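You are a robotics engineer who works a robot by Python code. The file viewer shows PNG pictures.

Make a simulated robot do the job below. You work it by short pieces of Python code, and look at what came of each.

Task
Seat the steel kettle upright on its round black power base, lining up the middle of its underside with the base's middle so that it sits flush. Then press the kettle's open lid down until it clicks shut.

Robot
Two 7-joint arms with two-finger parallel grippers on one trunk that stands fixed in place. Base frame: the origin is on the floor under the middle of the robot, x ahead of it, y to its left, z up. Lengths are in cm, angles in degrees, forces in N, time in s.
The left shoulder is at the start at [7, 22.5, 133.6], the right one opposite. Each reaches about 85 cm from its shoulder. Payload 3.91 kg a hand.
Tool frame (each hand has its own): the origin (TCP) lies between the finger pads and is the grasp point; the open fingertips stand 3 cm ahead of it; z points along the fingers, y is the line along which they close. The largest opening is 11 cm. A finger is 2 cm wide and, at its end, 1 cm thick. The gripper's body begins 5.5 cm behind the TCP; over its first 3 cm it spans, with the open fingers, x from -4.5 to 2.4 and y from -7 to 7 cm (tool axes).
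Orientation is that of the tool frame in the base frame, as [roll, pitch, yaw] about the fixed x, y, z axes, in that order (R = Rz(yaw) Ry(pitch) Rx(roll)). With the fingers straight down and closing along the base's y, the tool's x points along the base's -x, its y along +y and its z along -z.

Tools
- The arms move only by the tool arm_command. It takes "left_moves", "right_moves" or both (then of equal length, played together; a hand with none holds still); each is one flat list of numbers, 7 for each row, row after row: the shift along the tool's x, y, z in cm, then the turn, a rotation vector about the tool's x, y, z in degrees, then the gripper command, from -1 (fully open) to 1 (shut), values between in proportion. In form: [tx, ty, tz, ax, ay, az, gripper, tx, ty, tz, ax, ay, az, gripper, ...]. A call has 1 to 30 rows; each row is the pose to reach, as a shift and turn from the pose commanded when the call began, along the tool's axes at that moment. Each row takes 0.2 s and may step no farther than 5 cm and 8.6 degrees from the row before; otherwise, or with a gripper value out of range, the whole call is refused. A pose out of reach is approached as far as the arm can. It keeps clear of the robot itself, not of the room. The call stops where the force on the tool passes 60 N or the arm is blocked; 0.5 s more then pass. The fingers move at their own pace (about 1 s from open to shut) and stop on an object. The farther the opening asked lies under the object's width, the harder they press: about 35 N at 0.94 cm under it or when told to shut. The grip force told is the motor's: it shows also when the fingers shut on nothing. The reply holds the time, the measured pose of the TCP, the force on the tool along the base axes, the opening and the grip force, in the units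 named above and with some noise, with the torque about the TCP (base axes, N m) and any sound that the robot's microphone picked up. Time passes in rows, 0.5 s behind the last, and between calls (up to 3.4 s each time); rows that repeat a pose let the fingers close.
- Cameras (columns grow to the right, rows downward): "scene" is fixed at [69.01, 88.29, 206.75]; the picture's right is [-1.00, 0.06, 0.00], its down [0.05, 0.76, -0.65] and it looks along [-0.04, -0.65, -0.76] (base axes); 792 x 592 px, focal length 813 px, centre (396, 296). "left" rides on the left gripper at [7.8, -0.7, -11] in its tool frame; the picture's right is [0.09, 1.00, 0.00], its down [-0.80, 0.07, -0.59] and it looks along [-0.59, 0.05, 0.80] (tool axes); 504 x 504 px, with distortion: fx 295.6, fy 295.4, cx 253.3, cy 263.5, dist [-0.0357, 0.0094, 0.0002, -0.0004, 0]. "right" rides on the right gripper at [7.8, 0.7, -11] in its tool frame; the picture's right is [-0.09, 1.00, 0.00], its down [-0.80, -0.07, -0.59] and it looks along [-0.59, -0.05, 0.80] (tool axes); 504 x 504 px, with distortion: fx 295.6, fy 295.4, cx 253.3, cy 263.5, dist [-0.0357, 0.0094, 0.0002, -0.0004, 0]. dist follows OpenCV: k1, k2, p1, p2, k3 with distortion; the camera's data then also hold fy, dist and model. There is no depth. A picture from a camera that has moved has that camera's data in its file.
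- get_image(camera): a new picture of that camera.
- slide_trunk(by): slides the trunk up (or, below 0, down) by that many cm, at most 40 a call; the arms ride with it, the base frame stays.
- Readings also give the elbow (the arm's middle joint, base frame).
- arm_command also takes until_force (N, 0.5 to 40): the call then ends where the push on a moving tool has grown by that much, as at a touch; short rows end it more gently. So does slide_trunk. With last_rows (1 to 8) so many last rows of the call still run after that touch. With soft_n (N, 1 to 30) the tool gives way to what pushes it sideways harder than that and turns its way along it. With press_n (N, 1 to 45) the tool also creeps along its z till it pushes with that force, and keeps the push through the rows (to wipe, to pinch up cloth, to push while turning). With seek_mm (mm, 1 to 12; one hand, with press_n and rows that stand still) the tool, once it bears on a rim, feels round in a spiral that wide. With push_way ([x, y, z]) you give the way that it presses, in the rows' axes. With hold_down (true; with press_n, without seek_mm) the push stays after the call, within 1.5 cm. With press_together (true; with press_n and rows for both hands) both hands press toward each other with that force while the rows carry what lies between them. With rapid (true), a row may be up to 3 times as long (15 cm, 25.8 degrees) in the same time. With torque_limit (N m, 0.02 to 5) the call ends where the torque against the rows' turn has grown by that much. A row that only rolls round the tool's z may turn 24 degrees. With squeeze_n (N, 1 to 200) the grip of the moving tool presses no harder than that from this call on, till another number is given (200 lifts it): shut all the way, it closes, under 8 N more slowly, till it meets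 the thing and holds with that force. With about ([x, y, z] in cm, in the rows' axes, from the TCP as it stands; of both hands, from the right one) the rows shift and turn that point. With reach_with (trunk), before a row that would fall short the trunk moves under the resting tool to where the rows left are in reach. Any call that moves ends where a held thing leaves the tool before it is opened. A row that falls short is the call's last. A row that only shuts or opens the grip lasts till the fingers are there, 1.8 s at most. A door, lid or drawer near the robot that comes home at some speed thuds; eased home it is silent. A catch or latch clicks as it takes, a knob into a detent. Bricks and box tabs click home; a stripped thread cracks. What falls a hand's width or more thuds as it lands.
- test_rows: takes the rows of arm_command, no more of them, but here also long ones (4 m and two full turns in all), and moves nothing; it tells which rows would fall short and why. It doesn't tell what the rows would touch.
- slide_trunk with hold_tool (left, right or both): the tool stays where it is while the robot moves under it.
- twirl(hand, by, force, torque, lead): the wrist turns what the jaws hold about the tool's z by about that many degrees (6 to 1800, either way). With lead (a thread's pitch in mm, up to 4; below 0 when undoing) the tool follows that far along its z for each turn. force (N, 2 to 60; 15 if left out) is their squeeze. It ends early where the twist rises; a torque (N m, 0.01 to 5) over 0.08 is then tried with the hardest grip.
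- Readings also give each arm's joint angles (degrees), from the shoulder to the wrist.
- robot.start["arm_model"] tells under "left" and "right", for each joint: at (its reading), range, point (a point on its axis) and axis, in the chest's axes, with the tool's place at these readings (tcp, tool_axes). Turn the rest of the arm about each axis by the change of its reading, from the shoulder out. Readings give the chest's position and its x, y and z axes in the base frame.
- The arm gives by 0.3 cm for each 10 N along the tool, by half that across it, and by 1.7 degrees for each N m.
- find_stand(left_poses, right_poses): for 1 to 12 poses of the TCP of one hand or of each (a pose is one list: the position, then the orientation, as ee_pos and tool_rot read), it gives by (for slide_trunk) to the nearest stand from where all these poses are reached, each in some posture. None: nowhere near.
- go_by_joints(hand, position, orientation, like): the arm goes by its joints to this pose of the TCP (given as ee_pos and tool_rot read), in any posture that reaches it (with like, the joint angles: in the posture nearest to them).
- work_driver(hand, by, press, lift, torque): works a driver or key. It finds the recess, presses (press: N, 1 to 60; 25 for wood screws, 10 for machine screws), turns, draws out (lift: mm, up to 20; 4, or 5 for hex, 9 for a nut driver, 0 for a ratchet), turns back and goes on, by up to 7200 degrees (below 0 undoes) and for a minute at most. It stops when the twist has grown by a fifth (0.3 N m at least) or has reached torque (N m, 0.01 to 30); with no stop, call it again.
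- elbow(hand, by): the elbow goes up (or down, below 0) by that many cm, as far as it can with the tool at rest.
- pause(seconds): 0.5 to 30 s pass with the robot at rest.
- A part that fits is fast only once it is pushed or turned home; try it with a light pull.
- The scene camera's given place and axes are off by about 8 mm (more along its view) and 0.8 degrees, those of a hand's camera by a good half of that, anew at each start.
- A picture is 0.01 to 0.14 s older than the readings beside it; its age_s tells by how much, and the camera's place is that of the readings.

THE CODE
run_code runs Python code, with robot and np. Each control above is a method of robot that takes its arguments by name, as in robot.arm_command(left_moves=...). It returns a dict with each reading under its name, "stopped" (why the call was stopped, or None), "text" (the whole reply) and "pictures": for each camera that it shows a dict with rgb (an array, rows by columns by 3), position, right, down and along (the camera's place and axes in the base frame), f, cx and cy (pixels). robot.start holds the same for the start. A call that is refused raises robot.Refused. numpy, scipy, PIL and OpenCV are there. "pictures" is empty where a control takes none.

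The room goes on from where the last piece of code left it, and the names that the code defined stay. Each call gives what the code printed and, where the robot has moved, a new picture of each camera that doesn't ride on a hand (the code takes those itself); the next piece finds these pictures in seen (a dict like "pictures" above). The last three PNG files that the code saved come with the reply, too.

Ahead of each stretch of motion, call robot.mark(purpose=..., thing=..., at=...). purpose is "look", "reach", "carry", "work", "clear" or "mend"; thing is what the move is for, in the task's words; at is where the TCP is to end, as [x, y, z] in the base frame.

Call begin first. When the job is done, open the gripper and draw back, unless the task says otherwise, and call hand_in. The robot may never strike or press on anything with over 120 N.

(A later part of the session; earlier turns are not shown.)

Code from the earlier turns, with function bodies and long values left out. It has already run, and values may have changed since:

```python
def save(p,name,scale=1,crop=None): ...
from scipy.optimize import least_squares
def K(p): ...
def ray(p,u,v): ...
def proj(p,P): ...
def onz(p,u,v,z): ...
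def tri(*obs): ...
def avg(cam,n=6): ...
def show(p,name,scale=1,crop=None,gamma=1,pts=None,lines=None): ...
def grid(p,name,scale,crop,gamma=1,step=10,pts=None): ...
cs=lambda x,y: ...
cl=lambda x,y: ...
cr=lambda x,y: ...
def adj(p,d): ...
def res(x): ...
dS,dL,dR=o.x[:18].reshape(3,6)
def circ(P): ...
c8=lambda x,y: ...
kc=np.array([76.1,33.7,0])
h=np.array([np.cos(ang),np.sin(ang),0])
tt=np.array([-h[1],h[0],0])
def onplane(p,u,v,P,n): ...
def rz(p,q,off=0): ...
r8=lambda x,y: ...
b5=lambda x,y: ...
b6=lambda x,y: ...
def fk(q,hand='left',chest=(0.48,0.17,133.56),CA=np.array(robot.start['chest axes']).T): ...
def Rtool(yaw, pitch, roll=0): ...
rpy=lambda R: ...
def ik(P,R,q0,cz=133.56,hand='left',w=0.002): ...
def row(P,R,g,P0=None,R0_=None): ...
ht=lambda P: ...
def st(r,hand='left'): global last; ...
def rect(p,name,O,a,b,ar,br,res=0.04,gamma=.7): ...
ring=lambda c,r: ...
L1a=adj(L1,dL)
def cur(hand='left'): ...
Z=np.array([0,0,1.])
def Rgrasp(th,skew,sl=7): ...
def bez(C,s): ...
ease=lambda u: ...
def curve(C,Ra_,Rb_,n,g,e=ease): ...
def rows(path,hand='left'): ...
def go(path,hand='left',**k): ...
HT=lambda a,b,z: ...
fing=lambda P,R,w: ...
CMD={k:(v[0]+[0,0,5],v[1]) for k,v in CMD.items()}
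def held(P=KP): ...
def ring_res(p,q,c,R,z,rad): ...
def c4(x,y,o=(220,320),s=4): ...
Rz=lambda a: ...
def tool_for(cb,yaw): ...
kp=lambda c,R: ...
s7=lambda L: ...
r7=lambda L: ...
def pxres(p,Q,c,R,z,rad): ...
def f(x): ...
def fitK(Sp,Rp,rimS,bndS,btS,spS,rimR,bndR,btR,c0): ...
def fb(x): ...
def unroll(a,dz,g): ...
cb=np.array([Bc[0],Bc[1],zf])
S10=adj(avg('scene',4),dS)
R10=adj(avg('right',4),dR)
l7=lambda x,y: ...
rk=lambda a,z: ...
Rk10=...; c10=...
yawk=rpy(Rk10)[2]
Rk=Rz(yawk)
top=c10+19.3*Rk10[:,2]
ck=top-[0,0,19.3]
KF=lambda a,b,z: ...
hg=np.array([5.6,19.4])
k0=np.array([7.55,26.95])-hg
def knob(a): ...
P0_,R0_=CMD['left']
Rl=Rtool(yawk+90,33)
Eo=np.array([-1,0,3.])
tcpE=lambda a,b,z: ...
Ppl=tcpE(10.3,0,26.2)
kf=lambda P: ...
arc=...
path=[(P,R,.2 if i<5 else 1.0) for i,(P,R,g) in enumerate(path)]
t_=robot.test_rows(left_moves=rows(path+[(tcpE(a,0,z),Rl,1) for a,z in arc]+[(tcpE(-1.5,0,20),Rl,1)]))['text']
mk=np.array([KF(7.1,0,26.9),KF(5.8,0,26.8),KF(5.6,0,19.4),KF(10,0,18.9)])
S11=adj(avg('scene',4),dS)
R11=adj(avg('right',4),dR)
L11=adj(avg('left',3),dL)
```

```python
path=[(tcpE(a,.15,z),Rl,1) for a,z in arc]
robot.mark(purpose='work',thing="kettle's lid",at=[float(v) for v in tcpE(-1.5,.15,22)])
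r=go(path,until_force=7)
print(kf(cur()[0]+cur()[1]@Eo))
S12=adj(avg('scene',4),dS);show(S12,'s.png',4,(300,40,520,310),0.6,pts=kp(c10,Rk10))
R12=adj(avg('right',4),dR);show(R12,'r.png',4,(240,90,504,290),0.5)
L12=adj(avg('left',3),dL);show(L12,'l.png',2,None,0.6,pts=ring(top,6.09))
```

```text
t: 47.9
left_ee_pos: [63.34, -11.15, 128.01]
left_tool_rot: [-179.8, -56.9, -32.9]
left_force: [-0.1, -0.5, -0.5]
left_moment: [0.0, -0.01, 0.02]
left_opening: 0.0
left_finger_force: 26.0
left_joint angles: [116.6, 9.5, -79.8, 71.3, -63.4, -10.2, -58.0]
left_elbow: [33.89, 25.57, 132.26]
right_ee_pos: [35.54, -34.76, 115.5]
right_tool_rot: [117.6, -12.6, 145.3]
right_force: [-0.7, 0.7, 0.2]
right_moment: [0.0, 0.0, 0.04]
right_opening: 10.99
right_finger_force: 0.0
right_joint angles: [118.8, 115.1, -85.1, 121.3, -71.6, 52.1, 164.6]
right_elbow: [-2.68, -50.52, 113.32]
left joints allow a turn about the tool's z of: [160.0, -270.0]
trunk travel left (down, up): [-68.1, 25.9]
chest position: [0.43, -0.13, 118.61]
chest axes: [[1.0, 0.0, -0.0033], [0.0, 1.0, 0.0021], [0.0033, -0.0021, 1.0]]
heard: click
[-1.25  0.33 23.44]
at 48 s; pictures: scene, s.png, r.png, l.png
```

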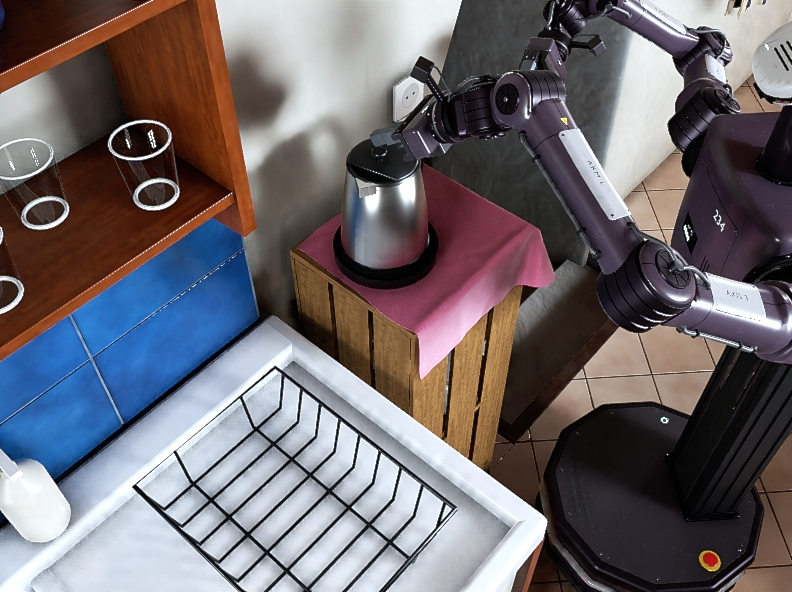

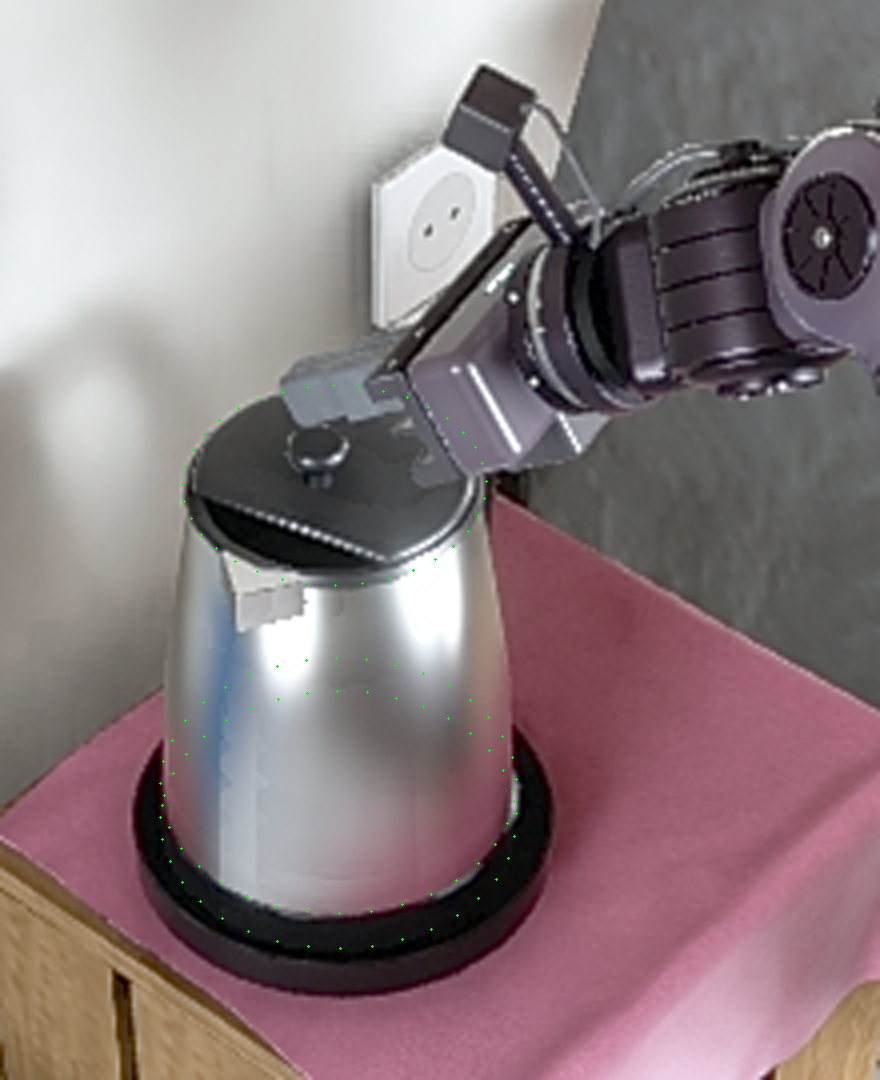

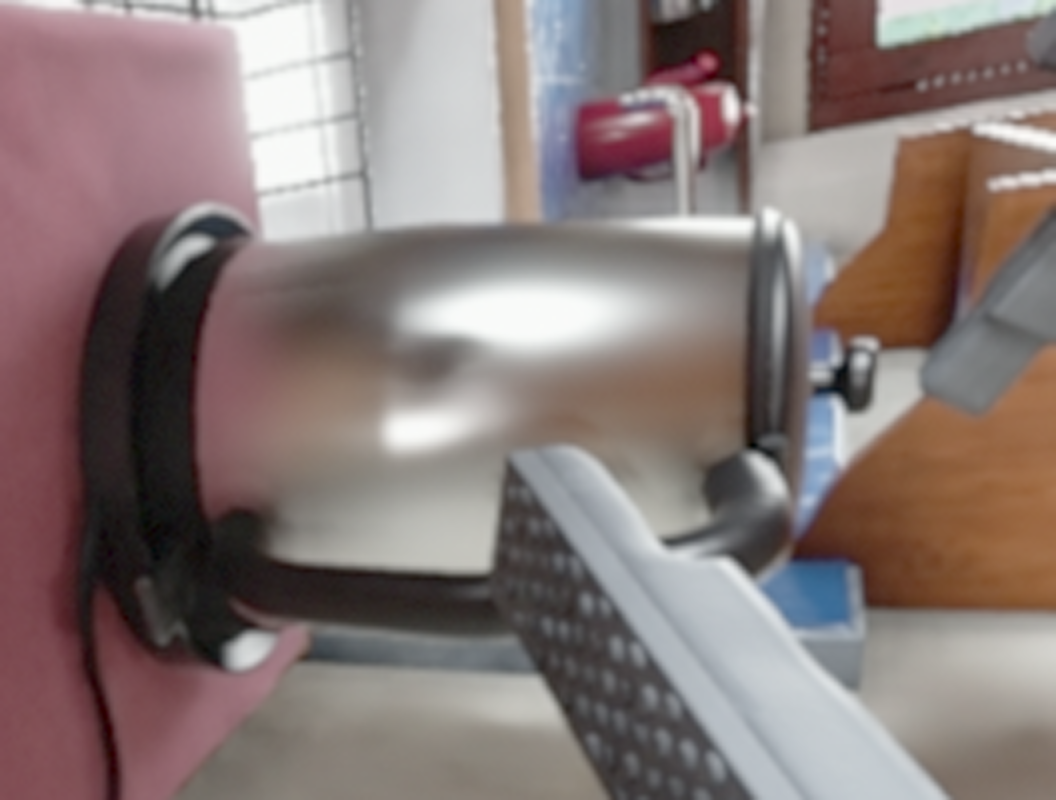

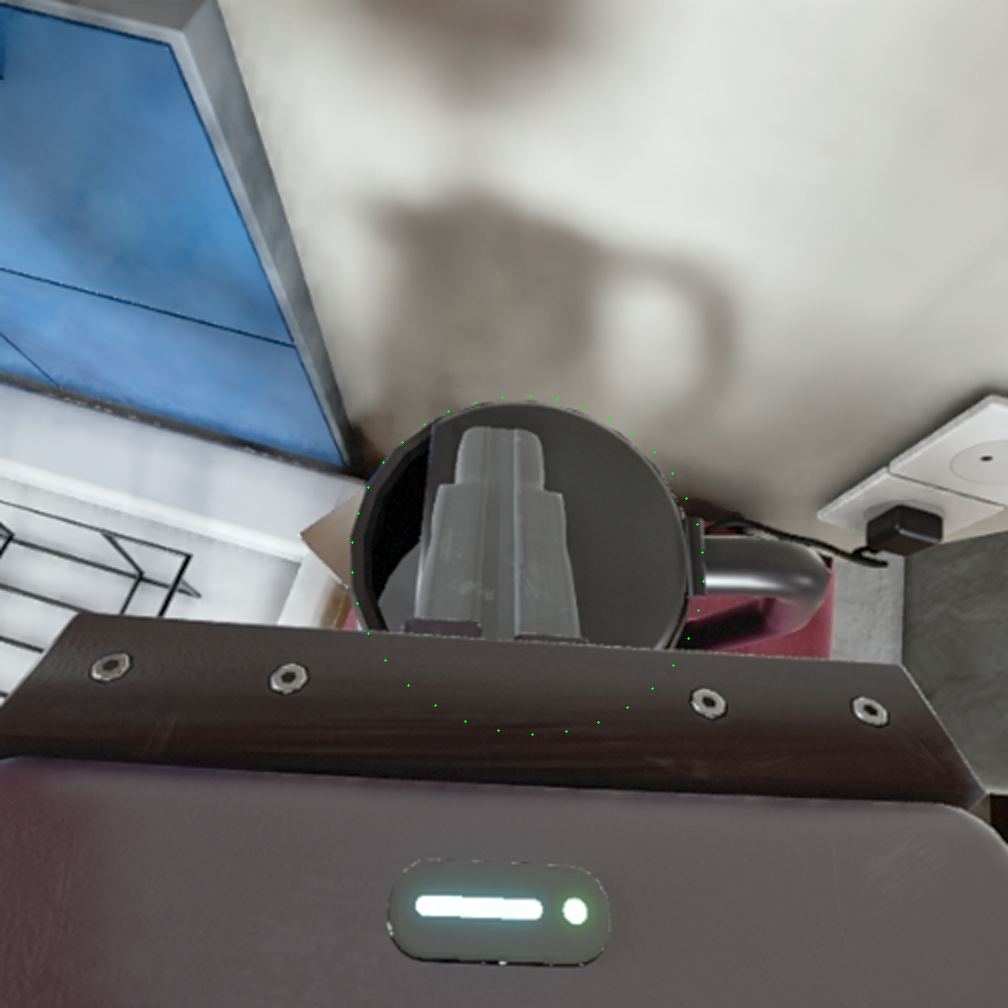

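```python
kn,e=tri((S12,*c4(318,445,(300,40),4)),(R12,*c4(860,373,(240,90),4)));print(kf(kn),e)
path=[(tcpE(a,0.05,z),Rl,1) for a,z in[(-1.35,23.05),(-1.5,22.65),(-1.55,22.35),(-1.55,22.1),(-1.55,21.9),(-1.55,21.7),(-1.55,21.5),(-1.55,21.3),(-1.55,21.1),(-1.55,20.9)]]
robot.mark(purpose='work',thing="kettle's lid",at=[float(v) for v in tcpE(-1.55,.05,21.8)])
r=go(path,until_force=10)
print(kf(cur()[0]+cur()[1]@Eo))
S13=adj(avg('scene',4),dS);show(S13,'s.png',4,(300,40,520,310),0.6,pts=kp(c10,Rk10))
R13=adj(avg('right',4),dR);show(R13,'r.png',4,(240,90,504,290),0.5)
```

```text
[-1.37 -0.09 22.18] [0.04, 0.04]
t: 50.0
left_ee_pos: [63.36, -10.83, 126.76]
left_tool_rot: [-179.7, -57.3, -32.9]
left_force: [-0.5, 0.7, 1.5]
left_moment: [0.0, -0.03, 0.0]
left_opening: 0.0
left_finger_force: 25.5
left_joint angles: [115.1, 11.1, -80.1, 73.8, -62.2, -11.6, -57.7]
left_elbow: [33.93, 26.3, 131.7]
right_ee_pos: [35.52, -34.78, 115.49]
right_tool_rot: [117.6, -12.6, 145.3]
right_force: [0.2, 0.7, 0.1]
right_moment: [-0.02, -0.01, 0.01]
right_opening: 10.99
right_finger_force: 0.1
right_joint angles: [118.7, 115.1, -85.1, 121.2, -71.6, 52.1, 164.6]
right_elbow: [-2.5, -50.54, 113.43]
left joints allow a turn about the tool's z of: [160.0, -270.0]
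trunk travel left (down, up): [-68.0, 26.0]
chest position: [0.39, -0.14, 118.6]
chest axes: [[1.0, 0.0, -0.0029], [0.0, 1.0, 0.0022], [0.0029, -0.0022, 1.0]]
stopped in row 8 (left hand): the force on the tool changed by as much as was asked; the commanded pose now lies on the row's line, as far along as the tool got
[-1.54  0.19 22.21]
at 50 s; pictures: scene, s.png, r.png
```

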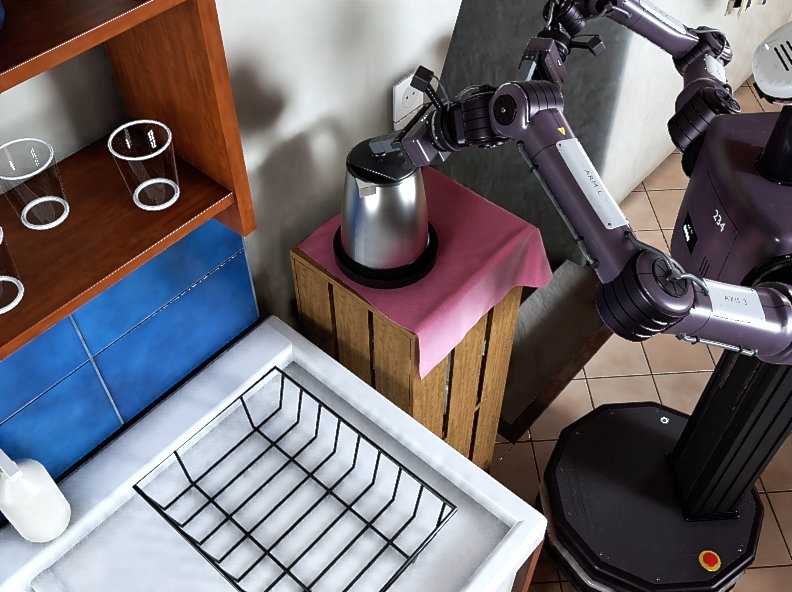

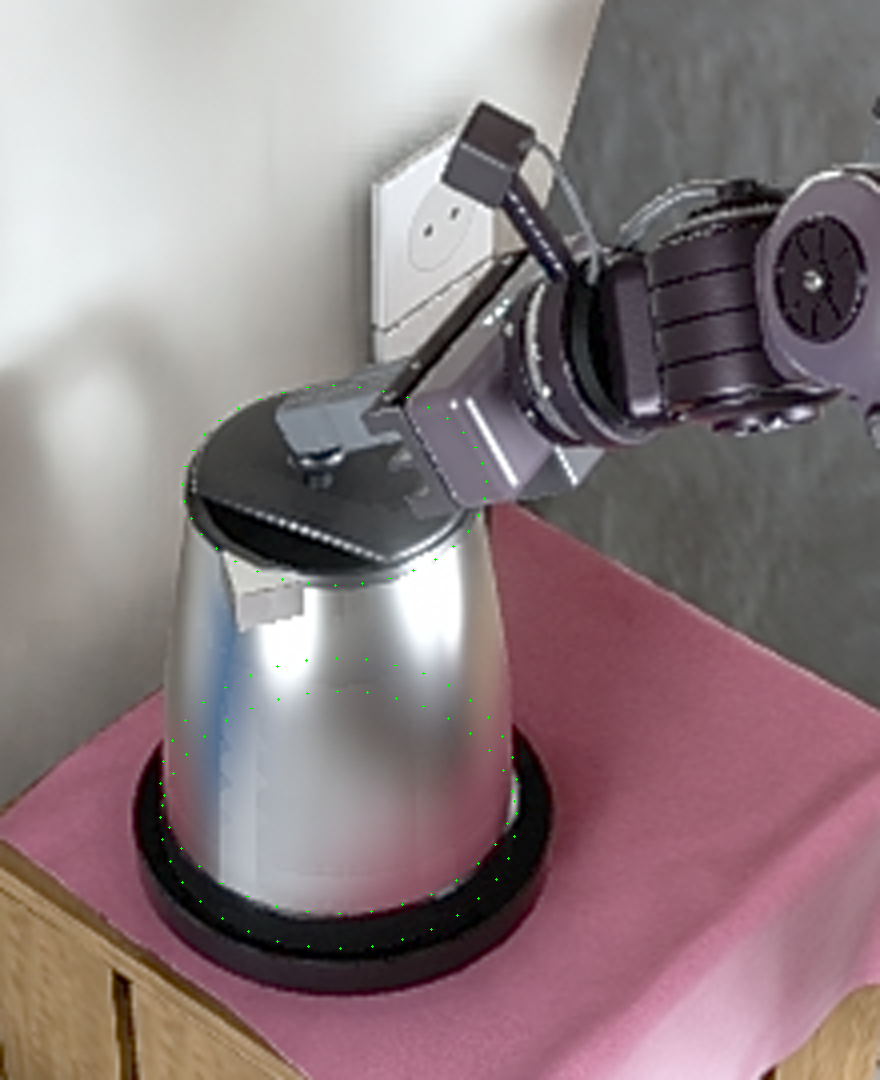

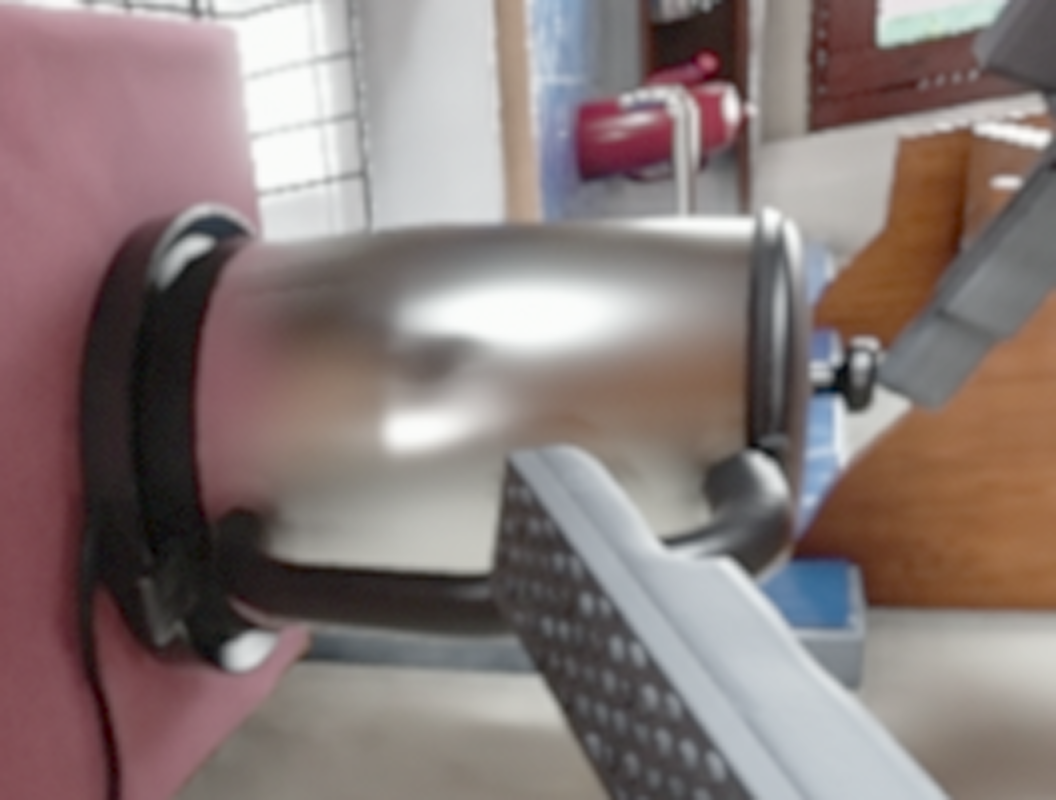

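```python
P0_,R0_=CMD['left'];Pe=P0_+Rk@[-3,-17,4]
path=curve([P0_,P0_+Rk@[0,-3,5],Pe],R0_,R0_,10,-1.0)
path=[(P,R,1.0 if i<1 else -1.0) for i,(P,R,g) in enumerate(path)]
t_=robot.test_rows(left_moves=rows(path))['text'];assert 'every' in t_,t_
robot.mark(purpose='clear',thing="kettle's lid",at=[float(v) for v in Pe])
r=go(path)
S14=adj(avg('scene',6),dS);show(S14,'s.png',5,(300,90,490,310),0.5)
R14=adj(avg('right',6),dR);show(R14,'r.png',4,(240,90,504,290),0.45)
L14=adj(avg('left',6),dL);show(L14,'l.png',5,(160,130,360,330),0.5)
```

```text
t: 52.4
left_ee_pos: [50.7, 1.14, 130.91]
left_tool_rot: [-180.0, -56.8, -32.7]
left_force: [0.8, 0.3, 0.2]
left_moment: [-0.03, -0.01, 0.04]
left_opening: 11.0
left_finger_force: 0.0
left_joint angles: [126.0, 36.6, -75.7, 107.5, -73.0, -1.1, -42.0]
left_elbow: [27.01, 38.79, 133.89]
right_ee_pos: [35.54, -34.77, 115.5]
right_tool_rot: [117.6, -12.6, 145.3]
right_force: [0.3, 0.2, 0.2]
right_moment: [0.02, -0.02, 0.01]
right_opening: 10.99
right_finger_force: 0.1
right_joint angles: [118.7, 114.9, -85.1, 121.0, -71.6, 52.2, 164.5]
right_elbow: [-2.5, -50.54, 113.43]
left joints allow a turn about the tool's z of: [150.0, -210.0]
trunk travel left (down, up): [-68.0, 26.0]
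chest position: [0.3, -0.22, 118.42]
chest axes: [[1.0, 0.0, -0.0026], [0.0, 1.0, 0.0013], [0.0026, -0.0013, 1.0]]
at 52 s; pictures: scene, s.png, r.png, l.png
```

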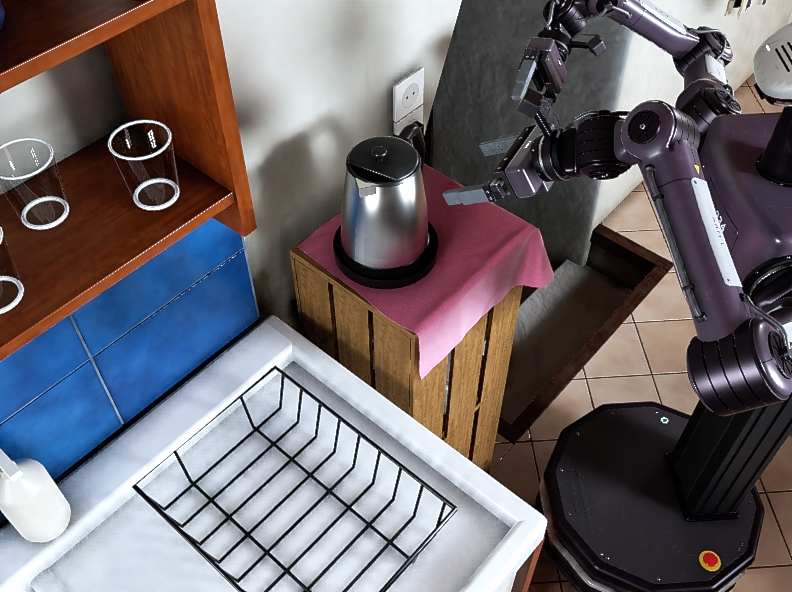

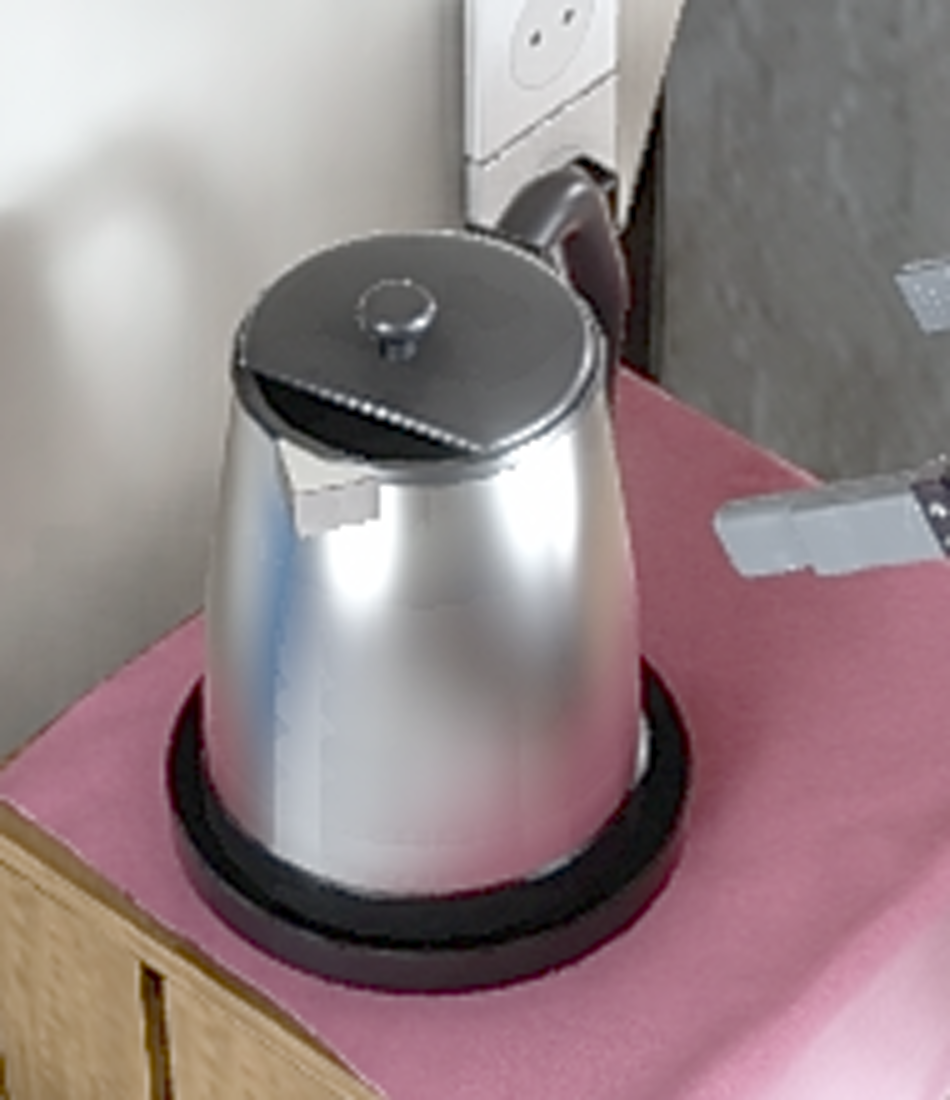

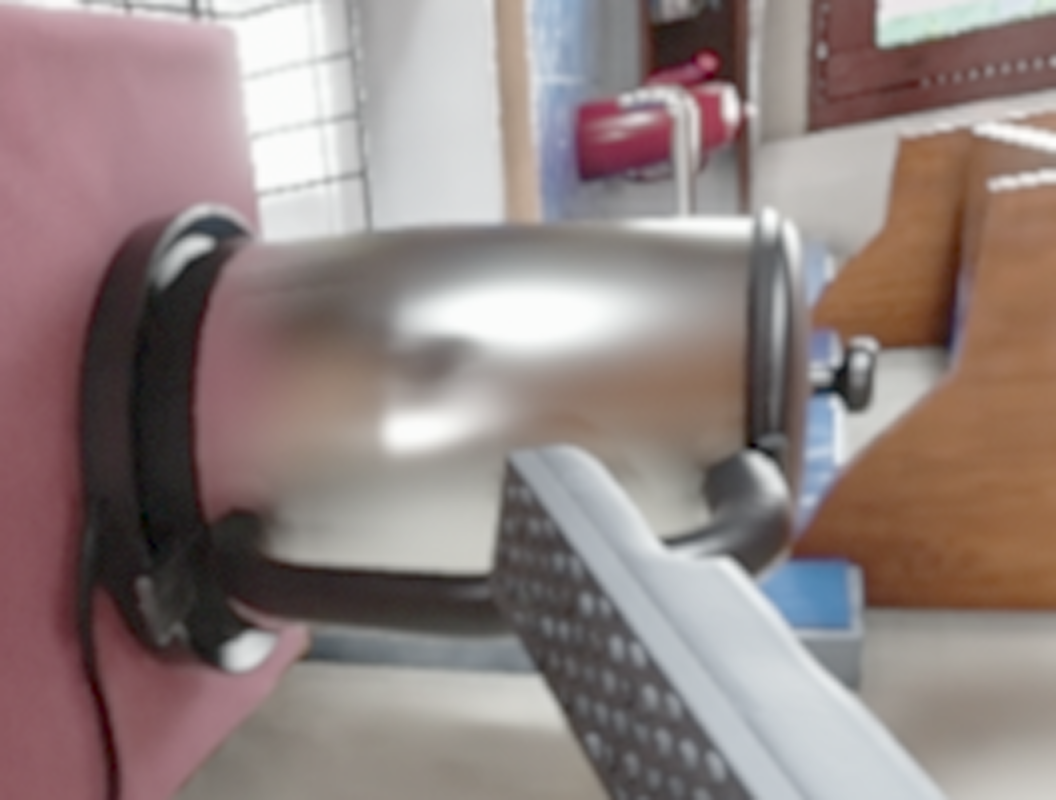

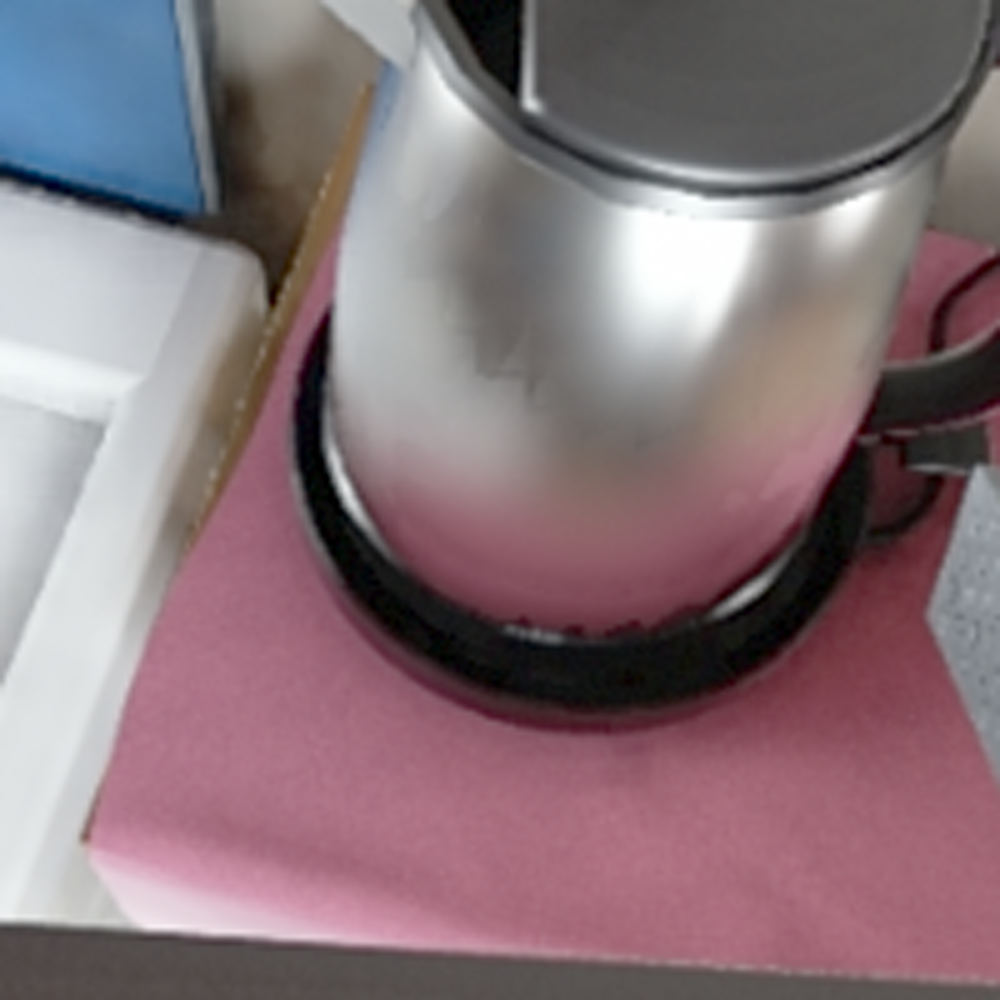

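```python
l14=lambda L:[c4(*q,(160,130),5) for q in L]
bL=l14([(325,312),(293,385),(295,480),(335,570),(420,655),(500,697),(590,711),(700,693),(790,640),(850,560),(870,480)])
kL=l14([(327,450),(360,525),(420,592),(500,635),(570,646),(650,640),(730,615),(790,560)])
bS14=s7([(165,760),(179,710),(203,674),(658,672),(683,720),(691,765),(430,951),(300,926),(570,922)])
bR14=r7([(212,204),(178,217),(149,265),(133,350),(133,450),(232,672),(268,654),(250,228)])
kS=s7([(207,765),(245,831),(325,880),(420,895),(505,886),(590,843),(634,785)]);kR=r7([(235,256),(206,310),(193,400),(198,500)])
I=np.eye(3)
def fit3(Q,x0):
    f=lambda x:np.concatenate([pxres(p,q,x[:3],I,0,x[3]) for p,q in zip((S14,R14,L14),Q)])
    o=least_squares(f,x0,jac=lambda x:np.array([(f(x+d)-f(x-d))/.02 for d in np.eye(4)*.01]).T);return o.x,o.fun.std()
print('base',fit3((bS14,bR14,bL),[63.8,-13.3,102.5,9.4]));print('kettle',fit3((kS,kR,kL),[64,-13.2,104.2,7.9]))
```

```text
base (array([ 63.82, -13.14, 102.55,   9.34]), np.float64(0.671326921627606))
kettle (array([ 63.92, -12.79, 104.22,   7.86]), np.float64(0.7672995837571511))
at 52 s; pictures: none, as the robot has not moved
```

Request:
hand_in()

```text
Handed in.
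```

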